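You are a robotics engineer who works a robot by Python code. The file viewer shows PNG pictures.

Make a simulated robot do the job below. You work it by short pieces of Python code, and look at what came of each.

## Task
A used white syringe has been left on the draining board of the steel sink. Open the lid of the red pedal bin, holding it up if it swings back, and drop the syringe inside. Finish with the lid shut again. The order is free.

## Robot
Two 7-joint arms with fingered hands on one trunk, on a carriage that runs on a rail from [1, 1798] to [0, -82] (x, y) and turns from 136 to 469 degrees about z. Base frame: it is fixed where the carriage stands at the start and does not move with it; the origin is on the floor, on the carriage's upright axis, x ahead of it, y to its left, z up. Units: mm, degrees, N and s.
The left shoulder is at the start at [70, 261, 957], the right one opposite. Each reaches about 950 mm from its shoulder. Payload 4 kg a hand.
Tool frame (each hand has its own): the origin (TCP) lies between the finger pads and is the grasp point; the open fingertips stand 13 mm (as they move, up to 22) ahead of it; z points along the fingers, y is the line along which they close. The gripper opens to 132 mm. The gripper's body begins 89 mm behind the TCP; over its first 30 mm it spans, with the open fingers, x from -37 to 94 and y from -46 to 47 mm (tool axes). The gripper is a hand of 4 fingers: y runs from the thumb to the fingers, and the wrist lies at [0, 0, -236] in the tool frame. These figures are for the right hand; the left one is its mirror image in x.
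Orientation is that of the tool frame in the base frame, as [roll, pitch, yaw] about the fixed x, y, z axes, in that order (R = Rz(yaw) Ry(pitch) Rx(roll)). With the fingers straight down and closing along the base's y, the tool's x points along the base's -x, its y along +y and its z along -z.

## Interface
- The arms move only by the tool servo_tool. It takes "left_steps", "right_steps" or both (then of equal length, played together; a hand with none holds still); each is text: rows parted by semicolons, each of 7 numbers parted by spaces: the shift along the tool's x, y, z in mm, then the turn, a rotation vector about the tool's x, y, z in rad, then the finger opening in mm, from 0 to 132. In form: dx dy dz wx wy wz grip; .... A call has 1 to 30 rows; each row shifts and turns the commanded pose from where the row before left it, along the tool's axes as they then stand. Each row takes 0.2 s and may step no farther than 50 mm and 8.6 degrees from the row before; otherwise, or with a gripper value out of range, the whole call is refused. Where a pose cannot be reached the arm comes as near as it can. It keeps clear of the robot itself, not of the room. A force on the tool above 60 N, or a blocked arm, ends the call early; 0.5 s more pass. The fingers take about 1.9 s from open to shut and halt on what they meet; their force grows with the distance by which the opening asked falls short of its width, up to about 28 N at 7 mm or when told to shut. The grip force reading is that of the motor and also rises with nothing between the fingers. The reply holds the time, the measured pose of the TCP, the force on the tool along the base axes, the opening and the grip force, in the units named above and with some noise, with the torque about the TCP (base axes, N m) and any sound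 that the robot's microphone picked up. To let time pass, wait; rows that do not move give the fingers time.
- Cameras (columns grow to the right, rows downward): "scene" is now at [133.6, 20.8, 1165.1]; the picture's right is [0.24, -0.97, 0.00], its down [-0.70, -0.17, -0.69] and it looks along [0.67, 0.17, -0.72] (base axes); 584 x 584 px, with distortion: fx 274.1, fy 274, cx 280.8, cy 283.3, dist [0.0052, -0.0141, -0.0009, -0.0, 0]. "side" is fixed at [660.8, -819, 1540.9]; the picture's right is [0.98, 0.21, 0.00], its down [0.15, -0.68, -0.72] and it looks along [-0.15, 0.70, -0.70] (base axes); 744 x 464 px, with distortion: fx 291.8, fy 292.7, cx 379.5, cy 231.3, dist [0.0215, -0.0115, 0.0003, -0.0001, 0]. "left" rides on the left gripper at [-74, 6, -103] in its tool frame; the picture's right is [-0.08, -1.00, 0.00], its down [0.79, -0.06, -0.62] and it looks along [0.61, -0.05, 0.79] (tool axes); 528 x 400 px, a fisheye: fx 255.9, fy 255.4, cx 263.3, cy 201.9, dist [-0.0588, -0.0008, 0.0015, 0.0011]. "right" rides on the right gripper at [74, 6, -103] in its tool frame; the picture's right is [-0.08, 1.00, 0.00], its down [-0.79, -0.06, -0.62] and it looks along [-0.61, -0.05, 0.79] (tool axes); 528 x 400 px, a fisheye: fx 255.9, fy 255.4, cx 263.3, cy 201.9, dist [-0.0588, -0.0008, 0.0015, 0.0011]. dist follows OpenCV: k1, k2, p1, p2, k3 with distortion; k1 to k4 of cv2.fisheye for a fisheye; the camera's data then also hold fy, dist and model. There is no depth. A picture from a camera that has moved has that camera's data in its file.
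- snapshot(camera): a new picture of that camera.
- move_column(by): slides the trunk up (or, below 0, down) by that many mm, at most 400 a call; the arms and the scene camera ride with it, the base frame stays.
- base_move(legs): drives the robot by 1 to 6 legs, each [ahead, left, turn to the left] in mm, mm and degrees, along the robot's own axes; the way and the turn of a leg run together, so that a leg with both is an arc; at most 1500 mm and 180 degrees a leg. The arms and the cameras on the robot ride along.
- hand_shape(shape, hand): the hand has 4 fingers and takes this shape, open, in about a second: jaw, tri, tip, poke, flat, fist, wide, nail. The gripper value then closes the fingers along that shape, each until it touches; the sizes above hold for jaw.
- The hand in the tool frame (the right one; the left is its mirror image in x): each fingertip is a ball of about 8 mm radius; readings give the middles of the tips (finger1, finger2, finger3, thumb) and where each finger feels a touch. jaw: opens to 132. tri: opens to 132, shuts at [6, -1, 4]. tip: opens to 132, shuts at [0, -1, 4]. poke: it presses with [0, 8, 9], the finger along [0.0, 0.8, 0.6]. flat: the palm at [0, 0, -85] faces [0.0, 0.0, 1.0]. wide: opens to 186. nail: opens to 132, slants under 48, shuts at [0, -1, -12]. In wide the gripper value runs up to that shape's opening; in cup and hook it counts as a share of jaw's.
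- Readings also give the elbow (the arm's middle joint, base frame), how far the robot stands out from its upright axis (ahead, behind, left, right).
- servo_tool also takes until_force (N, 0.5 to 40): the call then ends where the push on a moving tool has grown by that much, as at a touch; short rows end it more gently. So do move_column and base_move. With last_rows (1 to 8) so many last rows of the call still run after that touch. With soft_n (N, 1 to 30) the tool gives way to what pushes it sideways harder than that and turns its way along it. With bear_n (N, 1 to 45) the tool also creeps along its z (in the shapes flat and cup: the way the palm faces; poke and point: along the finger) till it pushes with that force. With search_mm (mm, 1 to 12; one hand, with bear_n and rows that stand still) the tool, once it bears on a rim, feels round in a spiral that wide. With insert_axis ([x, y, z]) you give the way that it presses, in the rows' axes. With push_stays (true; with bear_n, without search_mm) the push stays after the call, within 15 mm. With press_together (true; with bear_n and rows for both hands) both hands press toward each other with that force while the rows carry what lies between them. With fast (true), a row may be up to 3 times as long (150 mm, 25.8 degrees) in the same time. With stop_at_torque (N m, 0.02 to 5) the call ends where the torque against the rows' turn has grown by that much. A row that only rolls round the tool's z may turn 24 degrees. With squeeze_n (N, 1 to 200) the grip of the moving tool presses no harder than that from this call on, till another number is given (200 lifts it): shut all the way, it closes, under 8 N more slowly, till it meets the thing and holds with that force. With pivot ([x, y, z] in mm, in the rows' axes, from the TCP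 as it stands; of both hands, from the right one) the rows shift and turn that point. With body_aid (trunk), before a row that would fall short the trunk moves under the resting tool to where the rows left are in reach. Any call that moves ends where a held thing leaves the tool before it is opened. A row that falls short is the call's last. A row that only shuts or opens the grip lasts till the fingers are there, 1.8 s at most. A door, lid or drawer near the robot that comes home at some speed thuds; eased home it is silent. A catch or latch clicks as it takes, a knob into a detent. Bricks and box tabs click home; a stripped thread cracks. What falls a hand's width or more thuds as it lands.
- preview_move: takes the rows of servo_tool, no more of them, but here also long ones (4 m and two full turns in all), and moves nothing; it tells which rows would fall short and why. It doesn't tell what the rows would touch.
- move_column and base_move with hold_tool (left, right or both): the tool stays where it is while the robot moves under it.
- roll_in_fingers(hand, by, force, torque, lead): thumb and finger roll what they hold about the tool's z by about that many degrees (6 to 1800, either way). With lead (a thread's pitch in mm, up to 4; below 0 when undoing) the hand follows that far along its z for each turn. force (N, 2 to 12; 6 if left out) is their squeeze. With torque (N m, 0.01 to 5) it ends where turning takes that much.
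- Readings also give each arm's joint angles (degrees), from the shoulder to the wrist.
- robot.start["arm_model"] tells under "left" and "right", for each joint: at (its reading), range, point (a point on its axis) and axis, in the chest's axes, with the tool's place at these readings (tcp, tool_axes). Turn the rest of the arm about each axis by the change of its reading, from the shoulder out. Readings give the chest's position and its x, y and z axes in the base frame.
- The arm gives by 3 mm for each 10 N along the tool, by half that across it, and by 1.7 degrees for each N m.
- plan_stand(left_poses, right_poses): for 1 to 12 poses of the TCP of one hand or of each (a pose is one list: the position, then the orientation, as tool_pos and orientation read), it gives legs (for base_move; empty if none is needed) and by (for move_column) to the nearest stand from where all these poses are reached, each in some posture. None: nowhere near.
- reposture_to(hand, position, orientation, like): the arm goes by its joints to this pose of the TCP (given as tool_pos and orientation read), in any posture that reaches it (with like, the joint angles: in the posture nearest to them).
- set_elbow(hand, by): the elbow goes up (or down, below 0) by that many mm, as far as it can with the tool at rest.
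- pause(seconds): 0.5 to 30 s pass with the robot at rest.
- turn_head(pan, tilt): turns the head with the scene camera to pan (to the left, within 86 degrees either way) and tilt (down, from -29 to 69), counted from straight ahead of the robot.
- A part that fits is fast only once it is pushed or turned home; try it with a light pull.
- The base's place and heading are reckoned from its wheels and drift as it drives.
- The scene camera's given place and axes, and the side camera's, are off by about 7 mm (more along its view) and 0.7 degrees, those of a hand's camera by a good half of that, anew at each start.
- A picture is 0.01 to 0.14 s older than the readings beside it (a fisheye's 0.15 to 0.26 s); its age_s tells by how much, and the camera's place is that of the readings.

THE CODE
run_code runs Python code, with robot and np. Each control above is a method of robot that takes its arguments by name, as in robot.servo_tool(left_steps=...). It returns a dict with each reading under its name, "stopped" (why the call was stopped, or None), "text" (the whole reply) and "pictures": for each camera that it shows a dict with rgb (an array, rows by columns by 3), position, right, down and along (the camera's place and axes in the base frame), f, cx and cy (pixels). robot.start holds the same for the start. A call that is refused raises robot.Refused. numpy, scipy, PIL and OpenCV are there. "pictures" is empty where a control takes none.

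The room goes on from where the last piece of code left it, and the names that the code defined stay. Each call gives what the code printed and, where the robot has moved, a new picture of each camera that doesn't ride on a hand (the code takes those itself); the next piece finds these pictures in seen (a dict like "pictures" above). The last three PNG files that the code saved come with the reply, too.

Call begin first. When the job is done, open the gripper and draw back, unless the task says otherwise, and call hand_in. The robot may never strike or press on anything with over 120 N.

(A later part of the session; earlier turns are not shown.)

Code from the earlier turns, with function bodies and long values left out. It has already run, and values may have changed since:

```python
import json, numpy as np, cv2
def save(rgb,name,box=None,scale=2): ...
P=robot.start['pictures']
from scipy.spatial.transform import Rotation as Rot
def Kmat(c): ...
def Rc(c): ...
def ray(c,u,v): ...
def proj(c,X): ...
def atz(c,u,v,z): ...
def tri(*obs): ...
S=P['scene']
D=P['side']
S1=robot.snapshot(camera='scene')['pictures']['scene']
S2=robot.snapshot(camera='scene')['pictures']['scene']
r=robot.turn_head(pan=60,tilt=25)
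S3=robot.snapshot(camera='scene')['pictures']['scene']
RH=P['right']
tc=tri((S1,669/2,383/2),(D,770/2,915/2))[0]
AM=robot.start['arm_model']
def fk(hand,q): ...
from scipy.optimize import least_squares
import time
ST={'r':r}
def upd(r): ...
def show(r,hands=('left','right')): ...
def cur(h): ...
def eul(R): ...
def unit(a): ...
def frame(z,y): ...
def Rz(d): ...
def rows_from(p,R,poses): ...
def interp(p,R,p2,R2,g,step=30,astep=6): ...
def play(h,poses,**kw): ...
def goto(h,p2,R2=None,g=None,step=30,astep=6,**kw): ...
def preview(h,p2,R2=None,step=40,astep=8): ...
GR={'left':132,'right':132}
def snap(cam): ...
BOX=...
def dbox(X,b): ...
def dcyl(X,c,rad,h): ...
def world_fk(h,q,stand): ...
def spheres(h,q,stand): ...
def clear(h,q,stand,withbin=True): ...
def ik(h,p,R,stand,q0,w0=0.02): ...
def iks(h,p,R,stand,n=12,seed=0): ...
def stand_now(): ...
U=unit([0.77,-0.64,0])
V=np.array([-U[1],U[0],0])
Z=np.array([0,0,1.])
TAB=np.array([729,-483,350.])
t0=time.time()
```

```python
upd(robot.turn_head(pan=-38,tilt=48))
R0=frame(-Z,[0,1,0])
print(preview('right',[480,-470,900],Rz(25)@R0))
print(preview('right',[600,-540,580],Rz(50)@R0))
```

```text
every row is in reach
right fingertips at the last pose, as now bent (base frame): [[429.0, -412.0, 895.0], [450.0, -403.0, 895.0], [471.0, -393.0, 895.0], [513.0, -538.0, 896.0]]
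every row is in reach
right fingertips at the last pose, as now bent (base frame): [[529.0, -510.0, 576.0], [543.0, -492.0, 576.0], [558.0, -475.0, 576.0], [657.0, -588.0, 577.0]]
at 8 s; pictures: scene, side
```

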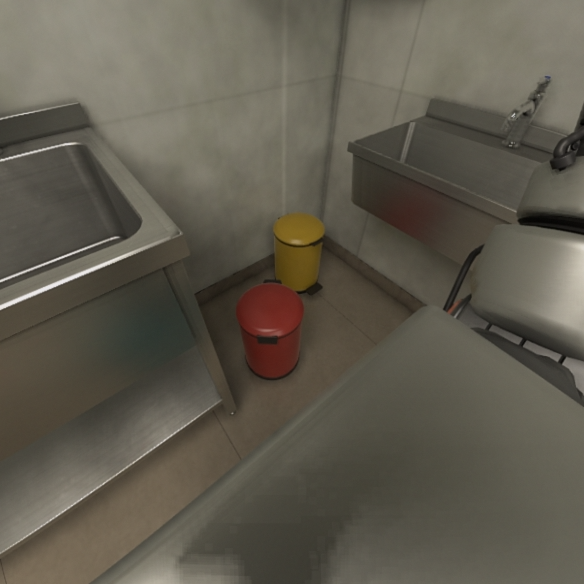

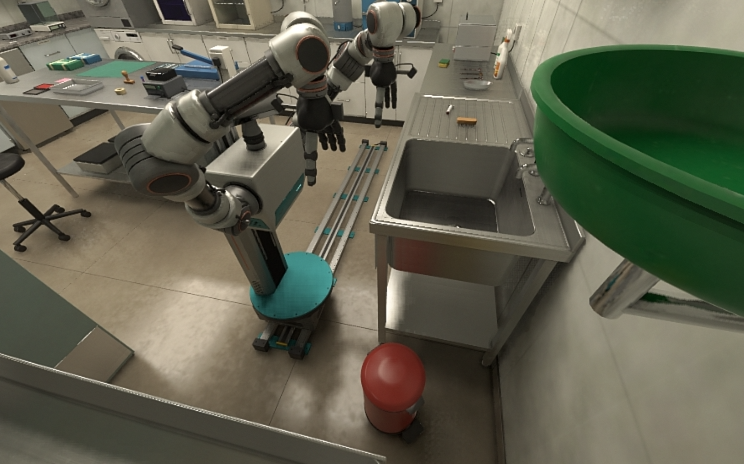

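```python
r=goto('right',[500,-430,900],Rz(25)@R0);show(r,['right'])
print(clear('right',r['right_joint angles'],stand_now()))
r=goto('right',[560,-450,720],Rz(30)@R0);show(r,['right'])
print(clear('right',r['right_joint angles'],stand_now()))
upd(robot.pause(seconds=0.5))
H1=snap('right');save(H1['rgb'],'a.png',None,2)
```

```text
t 10.8 stopped None base [-0.7, 0.4, 0.0] chest [0.4, 0.6, 958.2]
  right [ 499.  -429.1  898.8] [-179.9   -0.2 -155. ] F [-0.9 -0.6  0. ] M [0.0, 0.0, -0.01] w 131.8 gf 0.1 q [-32.  120.5  37.4  91.5 -64.6  90.8  84.4] el [ 199.3 -573.1 1115.6]
  >> right joints allow a turn about the tool's z of: [90.0, -260.0]
{'sink': np.float64(260.5972748339644), 'trough': np.float64(236.3682506583496), 'wallx': np.float64(493.68065522306256), 'wally': np.float64(468.1505961999686), 'floor': np.float64(883.2), 'taps': np.float64(517.5477334772714), 'bin': np.float64(580.1286623206911), 'ybin': np.float64(687.0751756884949), 'self': np.float64(211.7247019000157)}
t 12.7 stopped None base [-0.7, 0.4, 0.0] chest [-0.3, 0.4, 955.2]
  right [ 560.4 -449.2  722.1] [ 179.9    0.1 -149.7] F [-0.7  0.6  0.6] M [-0.02, 0.0, -0.04] w 131.8 gf 0.1 q [-53.4 124.7  32.7  83.7 -65.4  68.2  73.2] el [ 270.3 -557.6 1067.1]
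  >> right joints allow a turn about the tool's z of: [120.0, -250.0]
{'sink': np.float64(259.19605053486055), 'trough': np.float64(176.97472479255023), 'wallx': np.float64(438.47935311541835), 'wally': np.float64(482.6392221152398), 'floor': np.float64(787.1717518286209), 'taps': np.float64(496.0780205675892), 'bin': np.float64(402.1717518286209), 'ybin': np.float64(508.404250630903), 'self': np.float64(204.38038894238008)}
at 13 s; pictures: scene, side, a.png
```

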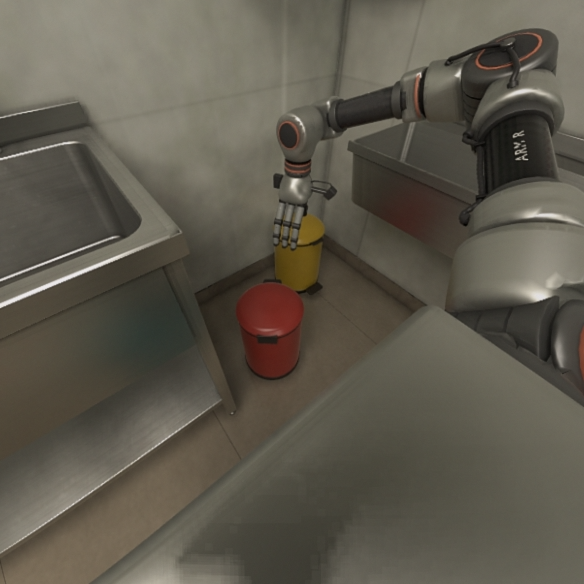

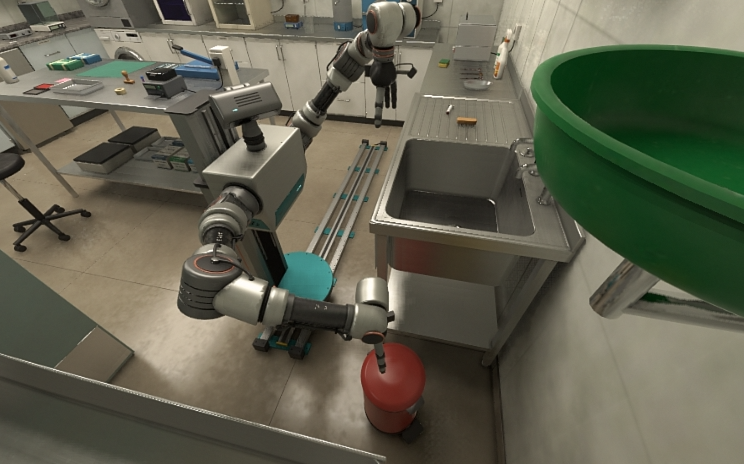

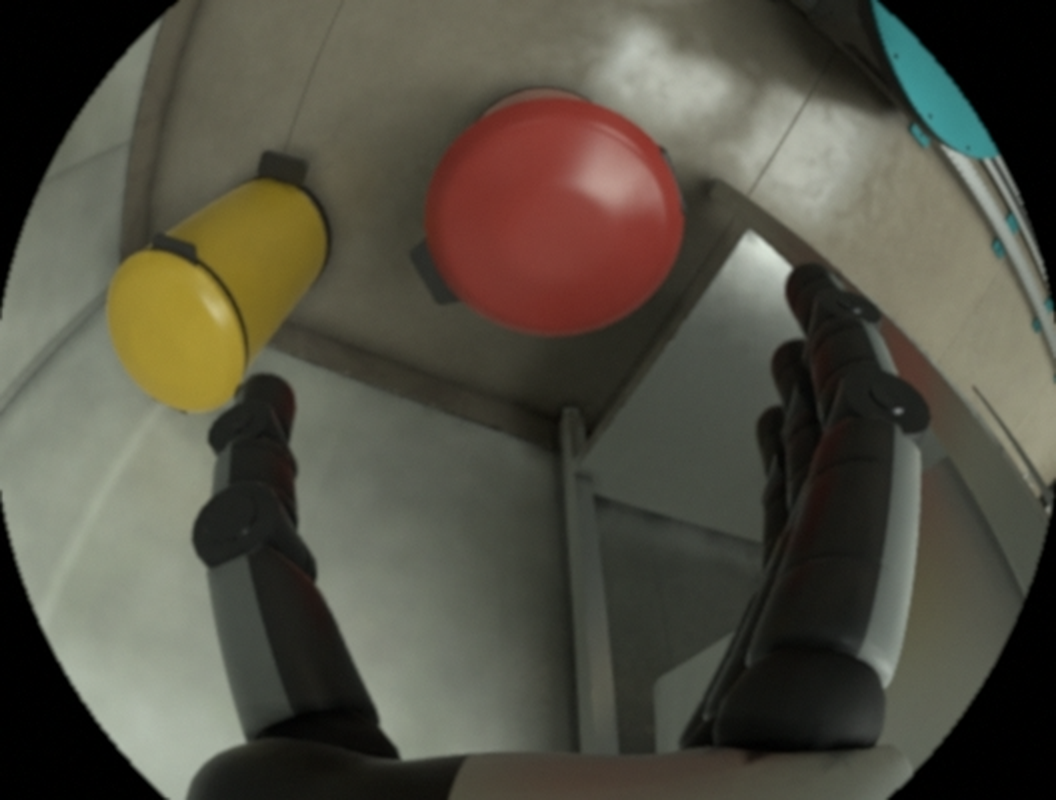

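```python
print(preview('right',[645,-555,540],Rz(50)@R0))
r=goto('right',[620,-510,620],Rz(42)@R0);show(r,['right'])
print(clear('right',r['right_joint angles'],stand_now()))
if min(clear('right',r['right_joint angles'],stand_now()).values())>80:
    r=goto('right',[650,-550,540],Rz(50)@R0);show(r,['right'])
    print(clear('right',r['right_joint angles'],stand_now()))
upd(robot.pause(seconds=0.5))
H2=snap('right');save(H2['rgb'],'a.png',None,2)
```

```text
right hand would fall short: row 5, 6 (row 5: joint 1, 2 at its end (1 is at the shoulder); short by 38.0 mm and 3.0 degrees; another posture of the arm reaches the last pose; with body_aid the robot looks for a place from which the rows are in reach)
right fingertips at the last pose, as now bent (base frame): [[575.0, -527.0, 535.0], [590.0, -509.0, 535.0], [605.0, -491.0, 534.0], [704.0, -605.0, 536.0]]
t 14.6 stopped None base [-0.7, 0.4, 0.0] chest [-0.1, -0.6, 958.8]
  right [ 621.4 -511.9  620.1] [-180.    -0.2 -138.1] F [ 0.7 -0.3 -0.4] M [0.01, -0.04, 0.03] w 131.8 gf 0.1 q [-67.  138.5  12.5  63.  -35.2  52.   36.7] el [ 345.2 -503.4 1041.9]
  >> right joints allow a turn about the tool's z of: [140.0, -210.0]
{'sink': np.float64(317.4865215191853), 'trough': np.float64(87.26779728474253), 'wallx': np.float64(392.86822081986634), 'wally': np.float64(479.0756801507364), 'floor': np.float64(686.0061593410087), 'taps': np.float64(520.2922945642532), 'bin': np.float64(301.0061593410087), 'ybin': np.float64(374.85925734331545), 'self': np.float64(180.20441249471705)}
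t 15.2 stopped None base [-0.7, 0.5, 0.0] chest [0.3, 0.1, 960.6]
  right [ 624.9 -519.   605.2] [ 180.    -0.2 -136.5] F [-0.8  0.8 -0.4] M [0.01, -0.02, 0.02] w 131.8 gf 0.0 q [-67.1 146.5  -3.8  64.2 -12.5  45.8  22.8] el [ 365.5 -466.5 1051.6]
  >> right hand out of reach, approached as far as the arm can: row 1 (row 1: joint 1, 2 at its end (1 is at the shoulder); short by 6.0 mm and 1.0 degrees)
  >> right joints allow a turn about the tool's z of: [150.0, -190.0]
{'sink': np.float64(304.91995006464094), 'trough': np.float64(84.04892348810495), 'wallx': np.float64(388.49482229123623), 'wally': np.float64(476.04892348810495), 'floor': np.float64(671.7176618198549), 'taps': np.float64(526.0825528563075), 'bin': np.float64(286.7176618198549), 'ybin': np.float64(358.5285978771097), 'self': np.float64(166.02129304677604)}
at 16 s; pictures: scene, side, a.png
```

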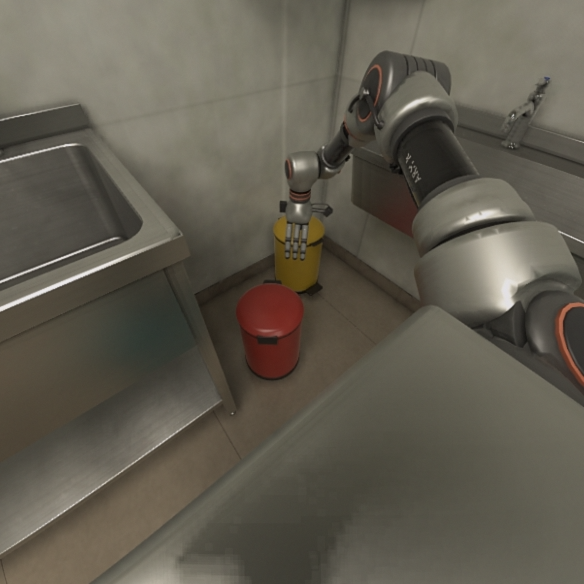

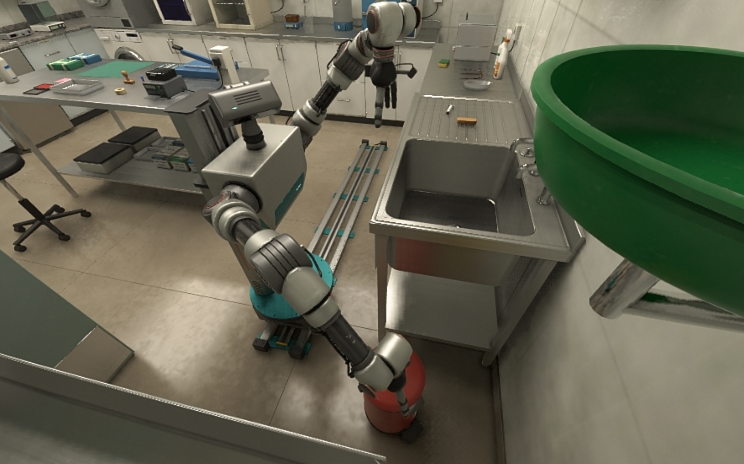

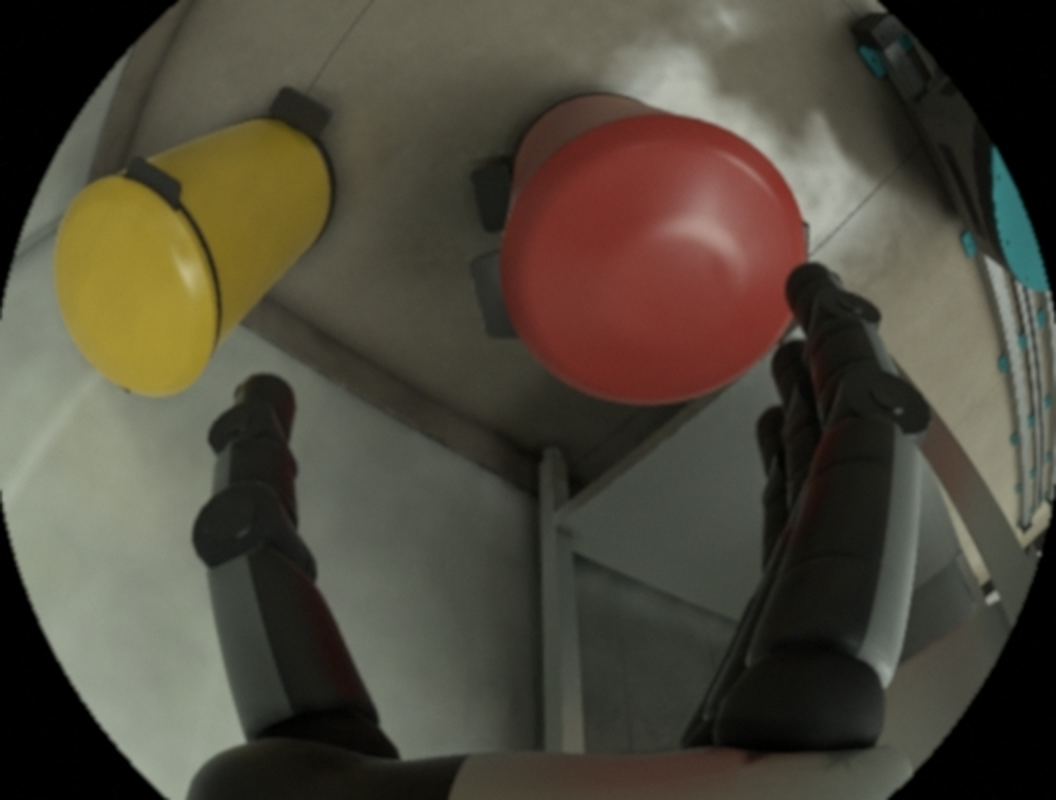

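```python
def gam(rgb,g=0.6): return (255*(np.asarray(rgb)/255.)**g).astype(np.uint8)
save(gam(H2['rgb']),'a.png',(220,60,320,190),8)
save(gam(H1['rgb']),'b.png',(190,80,290,180),8)
save(gam(S1['rgb']),'c.png',(215,245,335,440),6)
```

```text
at 16 s; pictures: a.png, b.png, c.png
```

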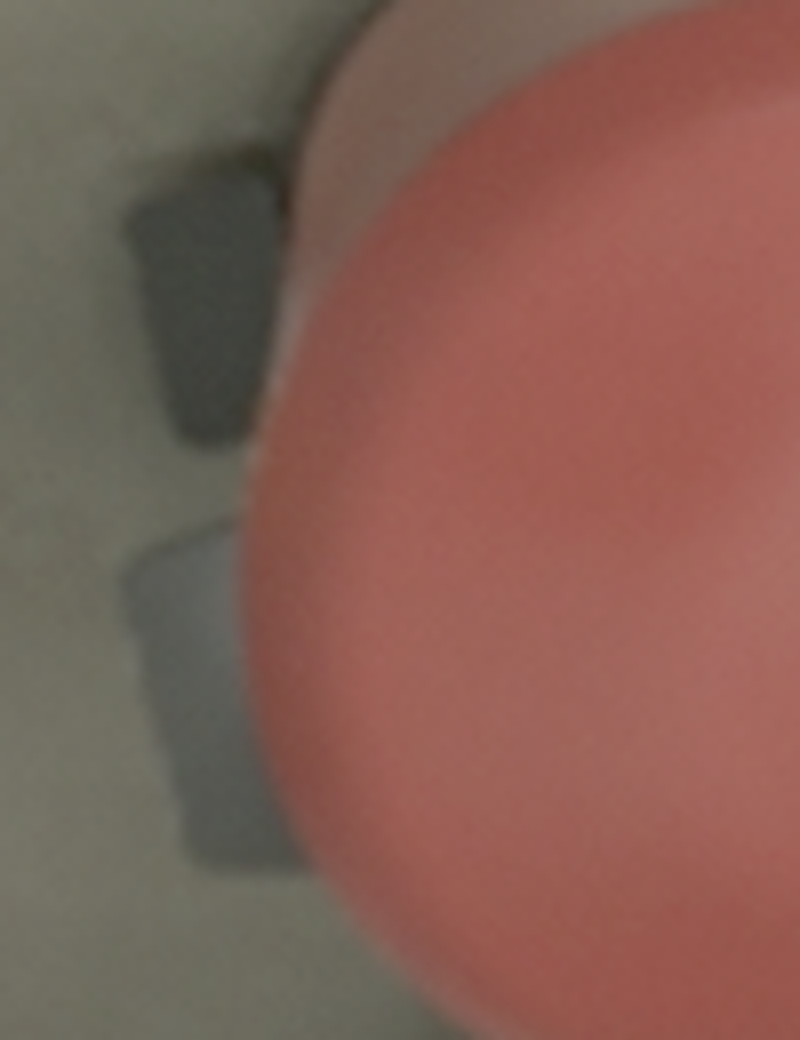

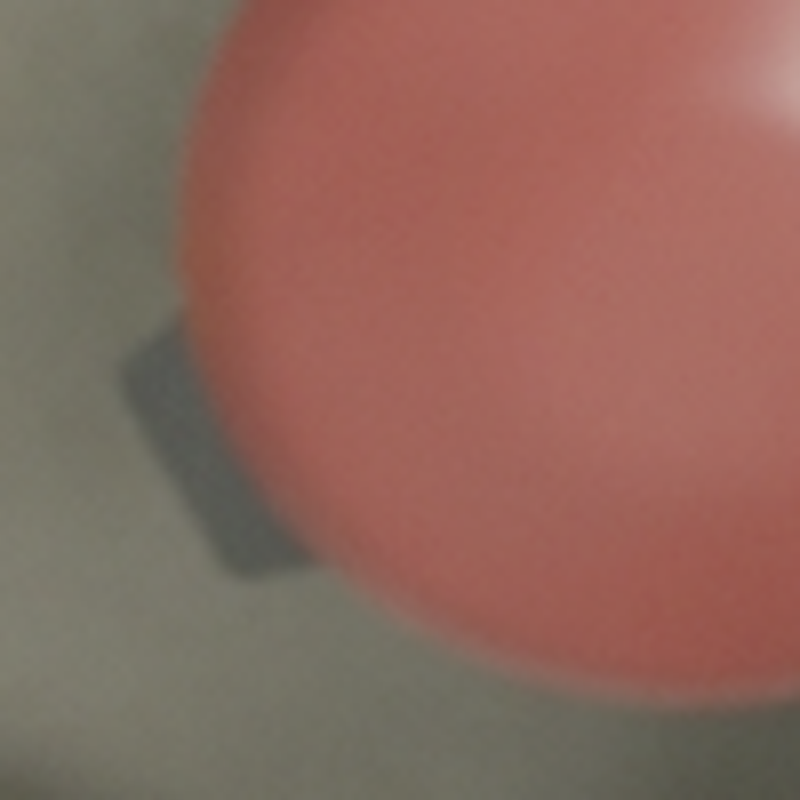

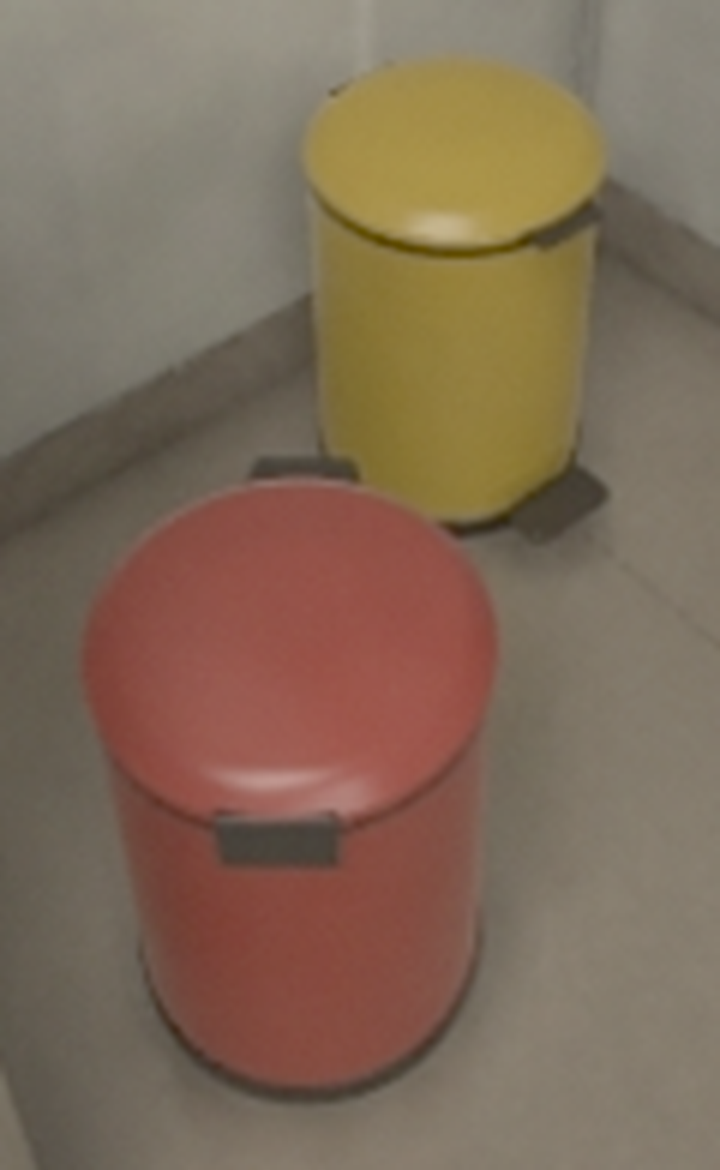

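```python
def px(box,s,u,v): return box[0]+(u+.5)/s-.5, box[1]+(v+.5)/s-.5
c1=tri((H2,*px((220,60),8,190,872)),(H1,*px((190,80),8,236,587)),(D,*px((320,320),6,628,492)),(S1,*px((215,245),6,255,457)))
c2=tri((H2,*px((220,60),8,118,570)),(H1,*px((190,80),8,116,368)),(D,*px((320,320),6,552,562)),(S1,*px((215,245),6,353,459)))
print(c1,c2)
print(tri((H2,*px((220,60),8,190,872)),(H1,*px((190,80),8,236,587))),tri((H2,*px((220,60),8,118,570)),(H1,*px((190,80),8,116,368))))
def redmask(rgb):
    a=cv2.GaussianBlur(np.asarray(rgb).astype(np.float32),(0,0),0.8)
    return ((a[...,0]-a[...,1])/(a[...,0]+a[...,1]+5))
for nm,c in (('H1',H1),('H2',H2),('RH',RH)):
    m=(redmask(c['rgb'])>0.25).astype(np.uint8)
    cs,_=cv2.findContours(m,cv2.RETR_EXTERNAL,cv2.CHAIN_APPROX_NONE);cc=max(cs,key=len)[:,0,:]
    for z in (340,350,360):
        X=np.array([atz(c,u,v,z) for u,v in cc])[:,:2]
        s=least_squares(lambda p:np.hypot(*(X-p[:2]).T)-p[2],[625,-397,120],loss='cauchy',f_scale=1.5)
        print(nm,z,s.x,np.median(abs(s.fun)))
```

```text
(array([ 749.5, -460.6,  356.7]), array([0.6, 0.8, 0.4, 0.5])) (array([ 706.6, -509.4,  355.4]), array([1.8, 2.4, 4.2, 1.2]))
(array([ 751.1, -459.7,  353. ]), array([0.3, 0.3])) (array([ 705.5, -510.2,  353.1]), array([0.3, 0.3]))
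H1 340 [ 621.1 -388.6  128. ] 0.7486615208657099
H1 350 [ 618.5 -390.6  125.3] 0.7361635834128748
H1 360 [ 615.9 -392.5  122.7] 0.7235725367033368
H2 340 [ 619.3 -384.   129.4] 0.7484736792846434
H2 350 [ 618.  -389.   125.9] 0.7288758987823556
H2 360 [ 616.6 -393.9  122.4] 0.7089624469780063
RH 340 [ 618.1 -391.5  123.4] 1.651071646019318
RH 350 [ 615.1 -390.1  122.1] 1.6354943450379125
RH 360 [ 612.1 -388.7  120.8] 1.6196235756091966
at 16 s; pictures: none, as the robot has not moved
```

```python
r=goto('right',[520,-430,860],Rz(25)@R0);show(r,['right'])
C=np.array([618,-390,354.]);U=unit([0.755,-0.656,0]);V=np.array([-U[1],U[0],0]);HG=C-128*U
def bfk(h,Q,stand):
    m=AM[h];N=len(Q);R=np.tile(Rz(stand[2]),(N,1,1));t=np.tile(np.array([stand[0],stand[1],stand[3]],float),(N,1));pts=[];axs=[]
    for i in range(7):
        p=np.array(m['point'][i]);a=unit(m['axis'][i])
        pts.append(R@p+t);axs.append(R@a)
        th=np.radians(Q[:,i]-m['at'][i])[:,None,None];Kx=np.array([[0,-a[2],a[1]],[a[2],0,-a[0]],[-a[1],a[0],0]])
        Ri=np.eye(3)+np.sin(th)*Kx+(1-np.cos(th))*(Kx@Kx)
        t=np.einsum('nij,nj->ni',R,p-Ri@p)+t;R=R@Ri
    return R@np.array(m['tcp'])+t,R@np.array(m['tool_axes']).T,np.stack(pts,1),np.stack(axs,1)
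def bik(h,p,R,stand,N=150,Q=None,it=40,mg=2,seed=0):
    lo,hi=np.array(AM[h]['range']).T;lo=lo+mg;hi=hi-mg
    if Q is None: Q=np.random.default_rng(seed).uniform(lo,hi,(N,7))
    Q=np.array(Q,float)
    for k in range(it):
        pp,RR,pts,axs=bfk(h,Q,stand)
        e=np.c_[p-pp,300*Rot.from_matrix(R@RR.transpose(0,2,1)).as_rotvec()]
        J=np.concatenate([np.cross(axs,pp[:,None]-pts),300*axs],2).transpose(0,2,1)
        lam=(60 if k<10 else 8)**2
        dq=np.einsum('nji,nj->ni',J,np.linalg.solve(J@J.transpose(0,2,1)+lam*np.eye(6),e[...,None])[...,0])
        blk=((Q<=lo)&(dq<0))|((Q>=hi)&(dq>0));J=J*(~blk)[:,None,:]
        dq=np.degrees(np.einsum('nji,nj->ni',J,np.linalg.solve(J@J.transpose(0,2,1)+lam*np.eye(6),e[...,None])[...,0]))
        dq*=np.minimum(1,30/np.maximum(abs(dq).max(1,keepdims=True),1e-9))
        Q=np.clip(Q+dq,lo,hi)
    return Q[np.linalg.norm(e,axis=1)<1.5]
def bsph(h,Q,stand):
    p,R,pts,axs=bfk(h,Q,stand);X=[];rad=[]
    for t,rr in ((0,75),(.25,68),(.4,55),(.55,45),(.7,45),(.85,55),(1,66)): X.append(pts[:,1]+(pts[:,3]-pts[:,1])*t);rad.append(rr)
    w0=pts[:,4]+axs[:,4]*((pts[:,5]-pts[:,4])*axs[:,4]).sum(1,keepdims=True)
    for t,rr in ((-.2,60),(0,55),(.25,45),(.5,42),(.75,42),(1,55)): X.append(pts[:,4]+(w0-pts[:,4])*t);rad.append(rr)
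    X.append(pts[:,5]);rad.append(50)
    for o,rr in (([0,0,-170],42),([0,0,-115],48),([80 if h=='right' else -80,6,-112],26)): X.append(p+R@np.array(o,float));rad.append(rr)
    return np.stack(X,1),np.array(rad)
def lidax(phi):
    c,s=np.cos(np.radians(phi)),np.sin(np.radians(phi));return c*U+s*Z,-s*U+c*Z
def dlid(X,phi):
    a,n=lidax(phi);Y=X-(HG+128*a);d=np.stack([np.hypot(Y@a,Y@V)-125,abs(Y@n-13)-15],-1)
    return np.linalg.norm(np.maximum(d,0),axis=-1)+np.minimum(d.max(-1),0)
def bclear(h,Q,stand,phi=0):
    X,rad=bsph(h,np.atleast_2d(Q),stand)
    o={k:(dbox(X,b)-rad).min(1) for k,b in BOX.items()}
    o['bin']=(dcyl(X,C,123,352)-rad).min(1);o['lid']=(dlid(X,phi)-rad).min(1)
    Xc=(X-[stand[0],stand[1],stand[3]])@Rz(stand[2])
    o['self']=(dbox(Xc[:,4:],([-200,-170,-130],[170,170,110]))-rad[4:]).min(1)+20
    return o
def tabpose(phi,psi,sg=1,rad=265):
    a,n=lidax(phi);z=-Z*np.cos(np.radians(psi))+U*np.sin(np.radians(psi))
    return HG+rad*a,frame(z,sg*V)
def best(h,p,R,stand,phi,keys=('sink','trough','self'),N=100):
    Q=bik(h,p,R,stand,N)
    if not len(Q): return None
    o=bclear(h,Q,stand,phi);m=np.min([o[k] for k in keys],0);i=m.argmax()
    return round(m[i]),round(m.min()),len(Q),Q[i].round()
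t0=time.time()
for hd in (-50,-60,-70,-80):
  for cz in (600,750,900):
    for phi,psi in ((0,10),(40,35),(75,45)):
        print(hd,cz,phi,best('left',*tabpose(phi,psi,-1),(0,-80,hd,cz),phi))
print(time.time()-t0)
```

```text
t 18.1 stopped None base [-0.7, 0.4, 0.0] chest [-0.6, 0.1, 957.8]
  right [ 520.4 -428.5  861. ] [-180.     0.6 -155. ] F [ 0.5 -0.6  1. ] M [0.04, 0.01, 0.03] w 131.8 gf 0.0 q [-24.7 135.2   9.3  92.6 -47.8  69.7  73.9] el [ 209.9 -522.4 1188.1]
  >> right joints allow a turn about the tool's z of: [110.0, -260.0]
-50 600 0 (105, -93, 58, array([ 82., -21.,  69.,  41., -70., -86., -99.]))
-50 600 40 (105, -192, 62, array([  61.,  -18.,   10.,   91.,  -28., -113.,  -96.]))
-50 600 75 (-52, -200, 47, array([-15., 145.,  28., 136.,  76., -49.,   9.]))
-50 750 0 (99, -80, 57, array([ 72., -20.,  84.,  58., 109.,  72.,  60.]))
-50 750 40 (74, -196, 61, array([ 42., -16.,  25., 104., 157., 101.,  68.]))
-50 750 75 (-31, -201, 49, array([ -37.,  145.,   35.,  122., -115.,   51., -169.]))
-50 900 0 None
-50 900 40 (65, -177, 47, array([ 30., -19.,  31.,  96., 162.,  80.,  67.]))
-50 900 75 (58, -165, 50, array([ 12., -20.,  -3., 125., -25., -90., -93.]))
-60 600 0 (129, -94, 69, array([ 89., -20.,  91.,  82.,  98.,  81.,  46.]))
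-60 600 40 (114, -195, 65, array([  64.,  -16.,   25.,   99.,  -40., -113., -109.]))
-60 600 75 (-54, -212, 23, array([ -1., 145.,  11., 121., -82.,  46., 162.]))
-60 750 0 (125, -87, 57, array([ 77., -17.,  97.,  75., 107.,  69.,  47.]))
-60 750 40 (93, -193, 62, array([ 126.,  -18.,  145.,   97.,  -88.,  -25., -152.]))
-60 750 75 (-4, -214, 19, array([ -22.,  145.,   15.,  131., -118.,   46., -160.]))
-60 900 0 (93, -50, 59, array([ 63.,  -7.,  98.,  51., 111.,  57.,  57.]))
-60 900 40 (123, -187, 52, array([ 104.,  -20.,  136.,   92.,  -57.,  -31., -170.]))
-60 900 75 (58, -185, 46, array([  6.,  -1.,  -3., 134., -16., -97., -77.]))
-70 600 0 (127, -93, 71, array([ 88., -13.,  92.,  94., 100.,  82.,  37.]))
-70 600 40 (129, -197, 67, array([  70.,  -13.,   40.,  105.,  -51., -111., -123.]))
-70 600 75 (-53, -214, 21, array([ 16., 145.,  -7., 127., -82.,  46., 160.]))
-70 750 0 (126, -85, 60, array([ 70., -11.,  91.,  86., 117.,  78.,  41.]))
-70 750 40 (120, -191, 62, array([ 130.,   -5.,  141.,  106.,  -79.,  -24., -170.]))
-70 750 75 (58, -214, 34, array([147., -19., 132., 139., -55., -39., 160.]))
-70 900 0 (118, -58, 59, array([ 59.,  -4.,  97.,  66., 123.,  63.,  48.]))
-70 900 40 (134, -192, 74, array([  96.,  -16.,  122.,  101.,  -49.,  -45., -170.]))
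-70 900 75 (58, -172, 39, array([  13.,  -21.,   25.,  140.,  -22.,  -94., -105.]))
-80 600 0 (135, -92, 70, array([ 91.,  -3.,  95., 102.,  98.,  80.,  29.]))
-80 600 40 (140, -195, 71, array([  90.,  -12.,   65.,  110.,  -69.,  -93., -143.]))
-80 600 75 (58, -205, 25, array([ 100.,  -21.,   53.,  132.,  -81., -100., -159.]))
-80 750 0 (133, -87, 68, array([ 72.,  -2.,  99.,  94., 117.,  77.,  32.]))
-80 750 40 (135, -193, 77, array([ 115.,   -8.,  114.,  113.,  -68.,  -50., -169.]))
-80 750 75 None
-80 900 0 (126, -59, 59, array([ 56.,   2., 101.,  75., 130.,  67.,  41.]))
-80 900 40 (140, -186, 72, array([  89.,   -8.,  113.,  108.,  -44.,  -57., -170.]))
-80 900 75 None
7.09137749671936
at 18 s; pictures: scene, side
```

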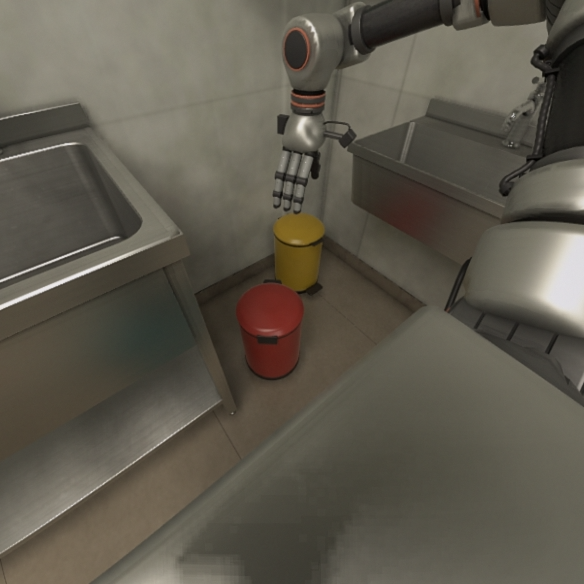

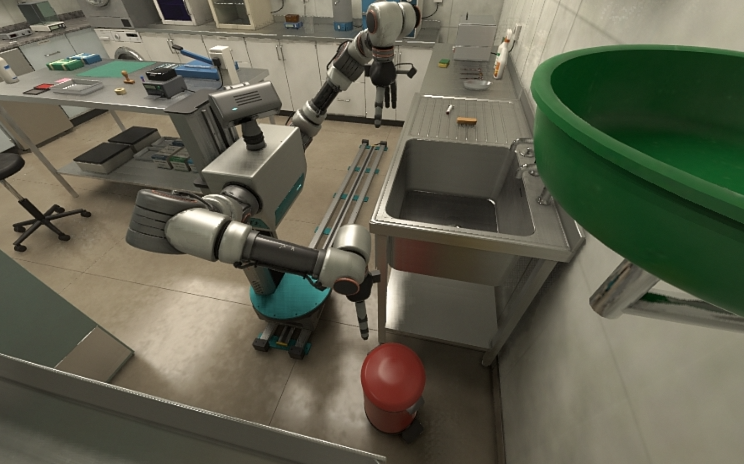

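```python
pv=robot.preview_move(right_steps='0 0 -20 0 0 0 132');print(pv.keys(),pv['text'])
def droppose(az,pitch,sg,p):
    a,b=np.radians(az),np.radians(pitch)
    z=np.array([np.cos(a)*np.cos(b),np.sin(a)*np.cos(b),-np.sin(b)])
    return np.array(p,float),frame(z,sg*np.cross(Z,z))
print('right on tab')
for hd in (0,-15,-30,-45):
  for cz in (600,750):
    for phi,psi in ((0,10),(40,30),(75,40)):
        print(hd,cz,phi,best('right',*tabpose(phi,psi,1),(0,-80,hd,cz),phi))
DP=C-45*V+35*U+Z*55;print(DP)
for h in ('left','right'):
  print(h,'drop')
  for hd in (-30,-45,-60):
    for cz in (600,750):
      for az,pitch in ((-15,45),(10,30),(10,50)):
        print(hd,cz,az,pitch,best(h,*droppose(az,pitch,1,DP),(0,-80,hd,cz),70,keys=('sink','trough','self','lid','bin')))
```

```text
dict_keys(['stopped', 'text', 'every row is in reach', 'right fingertips at the last pose, as now bent (base frame)', 'pictures']) every row is in reach
right fingertips at the last pose, as now bent (base frame): [[468.0, -373.0, 874.0], [489.0, -363.0, 875.0], [510.0, -353.0, 875.0], [552.0, -498.0, 876.0]]
right on tab
0 600 0 (198, 46, 55, array([  61.,   28.,  -38.,   74.,   42., -110.,  -28.]))
0 600 40 (128, 27, 61, array([ 140.,   32., -145.,  106.,   94.,  -64.,   10.]))
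0 600 75 (64, 64, 25, array([ 143.,   36., -123.,  125.,   90.,  -89.,   28.]))
0 750 0 (173, 66, 56, array([ 48.,  20., -28.,  63.,  26., -96., -36.]))
0 750 40 (147, 47, 54, array([  50.,   31.,  -22.,   93., -161.,  113.,  142.]))
0 750 75 (64, 64, 34, array([  93.,   43.,  -80.,  112., -124.,  111., -170.]))
-15 600 0 (172, 123, 59, array([ 90.,  11., -94.,  48.,  84., -82., -26.]))
-15 600 40 (162, 101, 36, array([  79.,   13.,  -38.,   70., -154.,  113.,  139.]))
-15 600 75 (64, 64, 14, array([ 141.,   15., -122.,  111.,   94.,  -75.,   22.]))
-15 750 0 (146, 133, 40, array([ 82.,  -9., 124.,  19.,  55.,  62., 110.]))
-15 750 40 (159, 75, 48, array([ 117.,    9., -145.,   67.,  -74.,   50.,  167.]))
-15 750 75 (64, 64, 18, array([ 106.,   21.,  -98.,   97., -115.,   93., -170.]))
-30 600 0 None
-30 600 40 (137, 82, 40, array([  94.,   -6.,  -59.,   40., -136.,   93.,  139.]))
-30 600 75 (64, 49, 29, array([  97.,   -2.,  -59.,   75., -135.,  113.,  159.]))
-30 750 0 None
-30 750 40 (144, 91, 51, array([  87.,   -3.,  -81.,   45., -124.,   79.,  149.]))
-30 750 75 (64, 47, 26, array([  74.,   -1.,  -56.,   87., -155.,  113.,  157.]))
-45 600 0 None
-45 600 40 None
-45 600 75 (64, 34, 32, array([ 135.,  -21., -120.,   55.,  -65.,   65.,  157.]))
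-45 750 0 None
-45 750 40 None
-45 750 75 (64, 31, 34, array([  86.,  -17.,  -70.,   68., -141.,   96.,  160.]))
[ 614.9 -446.9  409. ]
left drop
-30 600 -15 45 (-52, -101, 52, array([ 46., -20., -19.,  87., 151.,  99., -62.]))
-30 600 10 30 (-2, -42, 32, array([ 53., -21., -35.,  72., 136., 105., -31.]))
-30 600 10 50 (-7, -59, 51, array([ 116.,  -17., -137.,   73.,   97.,  -70., -147.]))
-30 750 -15 45 (-52, -81, 54, array([ 35., -19., -38.,  68., -29., -81., 146.]))
-30 750 10 30 (-2, -3, 37, array([  80.,  -18., -109.,   40., -143.,   89.,   20.]))
-30 750 10 50 (-7, -35, 38, array([ 48., -21., -24.,  59., 147.,  95., -25.]))
-45 600 -15 45 (-52, -120, 53, array([ 38., -21., -15.,  91., -41., -98., 123.]))
-45 600 10 30 (-2, -58, 51, array([  47.,   -6.,  -44.,   76.,  -37., -113.,  165.]))
-45 600 10 50 (-7, -75, 53, array([ 47., -21.,  -3.,  92., 125., 111., -54.]))
-45 750 -15 45 (-52, -127, 53, array([ 23., -20.,   1., 100., 141.,  80., -69.]))
-45 750 10 30 (-2, -52, 54, array([ 28., -21.,  -9.,  84., 112.,  85., -33.]))
-45 750 10 50 (-7, -71, 55, array([ 36., -19., -17.,  67., -44., -96., 161.]))
-60 600 -15 45 (-52, -104, 61, array([ 33.,  -4.,   7., 121., 144., 110., -77.]))
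-60 600 10 30 (-2, -36, 53, array([ 34., -19.,  -2.,  89., -73., -93., 143.]))
-60 600 10 50 (-7, -62, 51, array([  44.,  -20.,    6.,   89.,  -62., -106.,  135.]))
-60 750 -15 45 (-52, -119, 55, array([ 20.,  12.,  -6., 112., 160.,  99., -49.]))
-60 750 10 30 (-2, -33, 53, array([ 23., -16.,  -2.,  79., -71., -84., 162.]))
-60 750 10 50 (-7, -68, 52, array([ 28., -19.,  17., 104., 123.,  93., -54.]))
right drop
-30 600 -15 45 (-52, -52, 35, array([  65.,   15.,  -52.,   88., -147.,   82.,  127.]))
-30 600 10 30 (-2, -2, 48, array([ 108.,   25., -137.,   97.,   -8.,  -19.,   35.]))
-30 600 10 50 (-7, -7, 37, array([  65.,   17.,  -47.,   79., -127.,   76.,   94.]))
-30 750 -15 45 (-52, -52, 38, array([  74.,   19.,  -88.,   80., -142.,   57.,  150.]))
-30 750 10 30 (-2, -2, 43, array([ 42.,  23., -63.,  93.,  21., -39., -60.]))
-30 750 10 50 (-7, -8, 37, array([  96.,   15., -129.,   70.,  -84.,   18.,  109.]))
-45 600 -15 45 (-52, -52, 39, array([  86.,   -1.,  -82.,   66., -126.,   60.,  133.]))
-45 600 10 30 (-2, -2, 52, array([ 114.,   -6., -132.,   75., -148.,    4., -169.]))
-45 600 10 50 (-7, -7, 37, array([ 108.,   -2., -121.,   81.,   91.,  -27.,  -55.]))
-45 750 -15 45 (-52, -52, 37, array([ 36., -21., -43.,  68.,  -3., -65., -69.]))
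-45 750 10 30 (-2, -2, 44, array([ 66.,   8., -99.,  75.,  20., -20., -34.]))
-45 750 10 50 (-7, -8, 38, array([  44.,  -19.,  -14.,   57., -162.,   70.,   56.]))
-60 600 -15 45 (-53, -53, 15, array([ 87., -21., -98.,  66.,  54., -52., -33.]))
-60 600 10 30 (-2, -2, 37, array([ 79., -13., -88.,  47., -83.,  28.,  69.]))
-60 600 10 50 None
-60 750 -15 45 None
-60 750 10 30 (-2, -2, 39, array([  53.,  -21.,  -57.,   32., -103.,   31.,   39.]))
-60 750 10 50 None
at 18 s; pictures: scene, side
```

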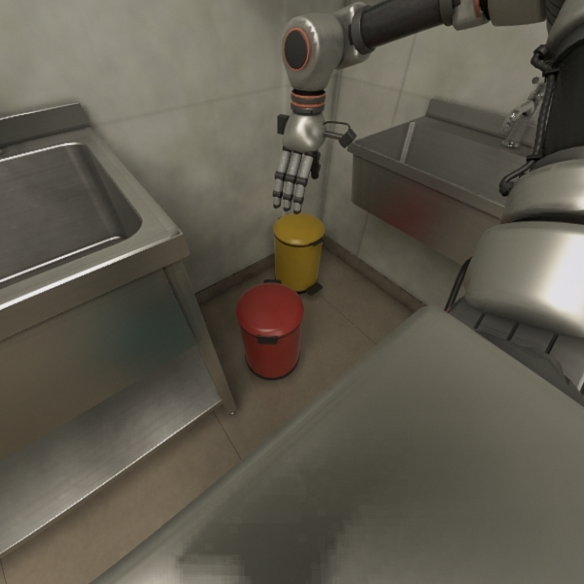

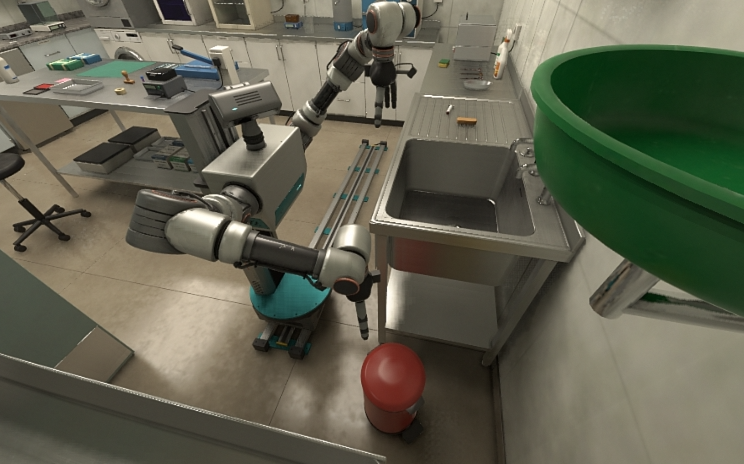

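```python
upd(robot.turn_head(pan=-45,tilt=25))
r=goto('right',[420,-400,980],Rz(40)@R0);show(r,['right'])
def grip(h,g,n=1,**kw):
    GR[h]=g
    return upd(robot.servo_tool(**{h+'_steps':';'.join(['0 0 0 0 0 0 %.1f'%g]*n)},**kw))
ims=[]
for shp in ('jaw','tip'):
    upd(robot.hand_shape(shape=shp,hand='right'))
    for g in (100,66,40,20):
        r=grip('right',g);print(shp,g,r['right_grip_width'],r['right_fingertips'])
        if g in(66,20):
            c=snap('scene');u,v=proj(c,cur('right')[0]+[0,0,50])[0]
            ims.append(cv2.resize(c['rgb'][int(v)-70:int(v)+70,int(u)-70:int(u)+70],None,fx=4,fy=4,interpolation=cv2.INTER_CUBIC))
            if shp=='tip' and g==66: save(snap('right')['rgb'],'b.png',None,2)
    grip('right',132)
save(np.vstack([np.hstack(ims[:2]),np.hstack(ims[2:])]),'a.png',None,1)
```

```text
t 21.0 stopped None base [-0.7, 0.4, 0.0] chest [0.0, -0.3, 957.2]
  right [ 418.8 -397.4  979.3] [ 180.    -0.3 -140.3] F [ 1.1  0.4 -0.9] M [-0.01, 0.01, -0.04] w 131.8 gf 0.1 q [ -2.9 133.1  10.6 102.1 -46.8  86.8  66.2] el [ 115.1 -527.5 1215.3]
  >> right joints allow a turn about the tool's z of: [110.0, -250.0]
jaw 100 99.4 [[23.3, 57.2, 4.5], [-0.3, 57.1, 4.9], [-23.8, 57.4, 5.0], [-0.6, -58.9, 3.2]]
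jaw 66 64.7 [[23.4, 39.9, 4.9], [0.2, 40.6, 5.1], [-22.5, 40.5, 4.4], [-0.6, -42.4, 3.1]]
jaw 40 39.5 [[22.4, 28.7, 5.7], [-0.4, 27.8, 4.9], [-23.2, 28.0, 5.3], [-0.3, -28.2, 3.3]]
jaw 20 19.8 [[22.8, 15.9, 3.7], [0.2, 16.3, 3.9], [-22.8, 15.6, 3.5], [0.5, -18.0, 2.1]]
tip 100 93.6 [[23.3, 101.2, -10.2], [-0.2, 55.3, 5.9], [-23.1, 99.9, -9.9], [0.4, -58.8, 3.7]]
tip 66 66.8 [[23.2, 103.1, -13.4], [0.7, 40.5, 6.1], [-24.0, 102.7, -12.6], [-0.2, -43.2, 4.5]]
tip 40 39.4 [[22.7, 99.4, -10.7], [0.5, 26.2, 5.6], [-23.3, 100.0, -9.6], [-0.7, -29.6, 3.2]]
tip 20 18.2 [[22.7, 101.5, -11.6], [0.2, 15.3, 4.0], [-22.5, 102.3, -11.8], [0.8, -17.4, 3.3]]
at 37 s; pictures: scene, side, b.png, a.png
```

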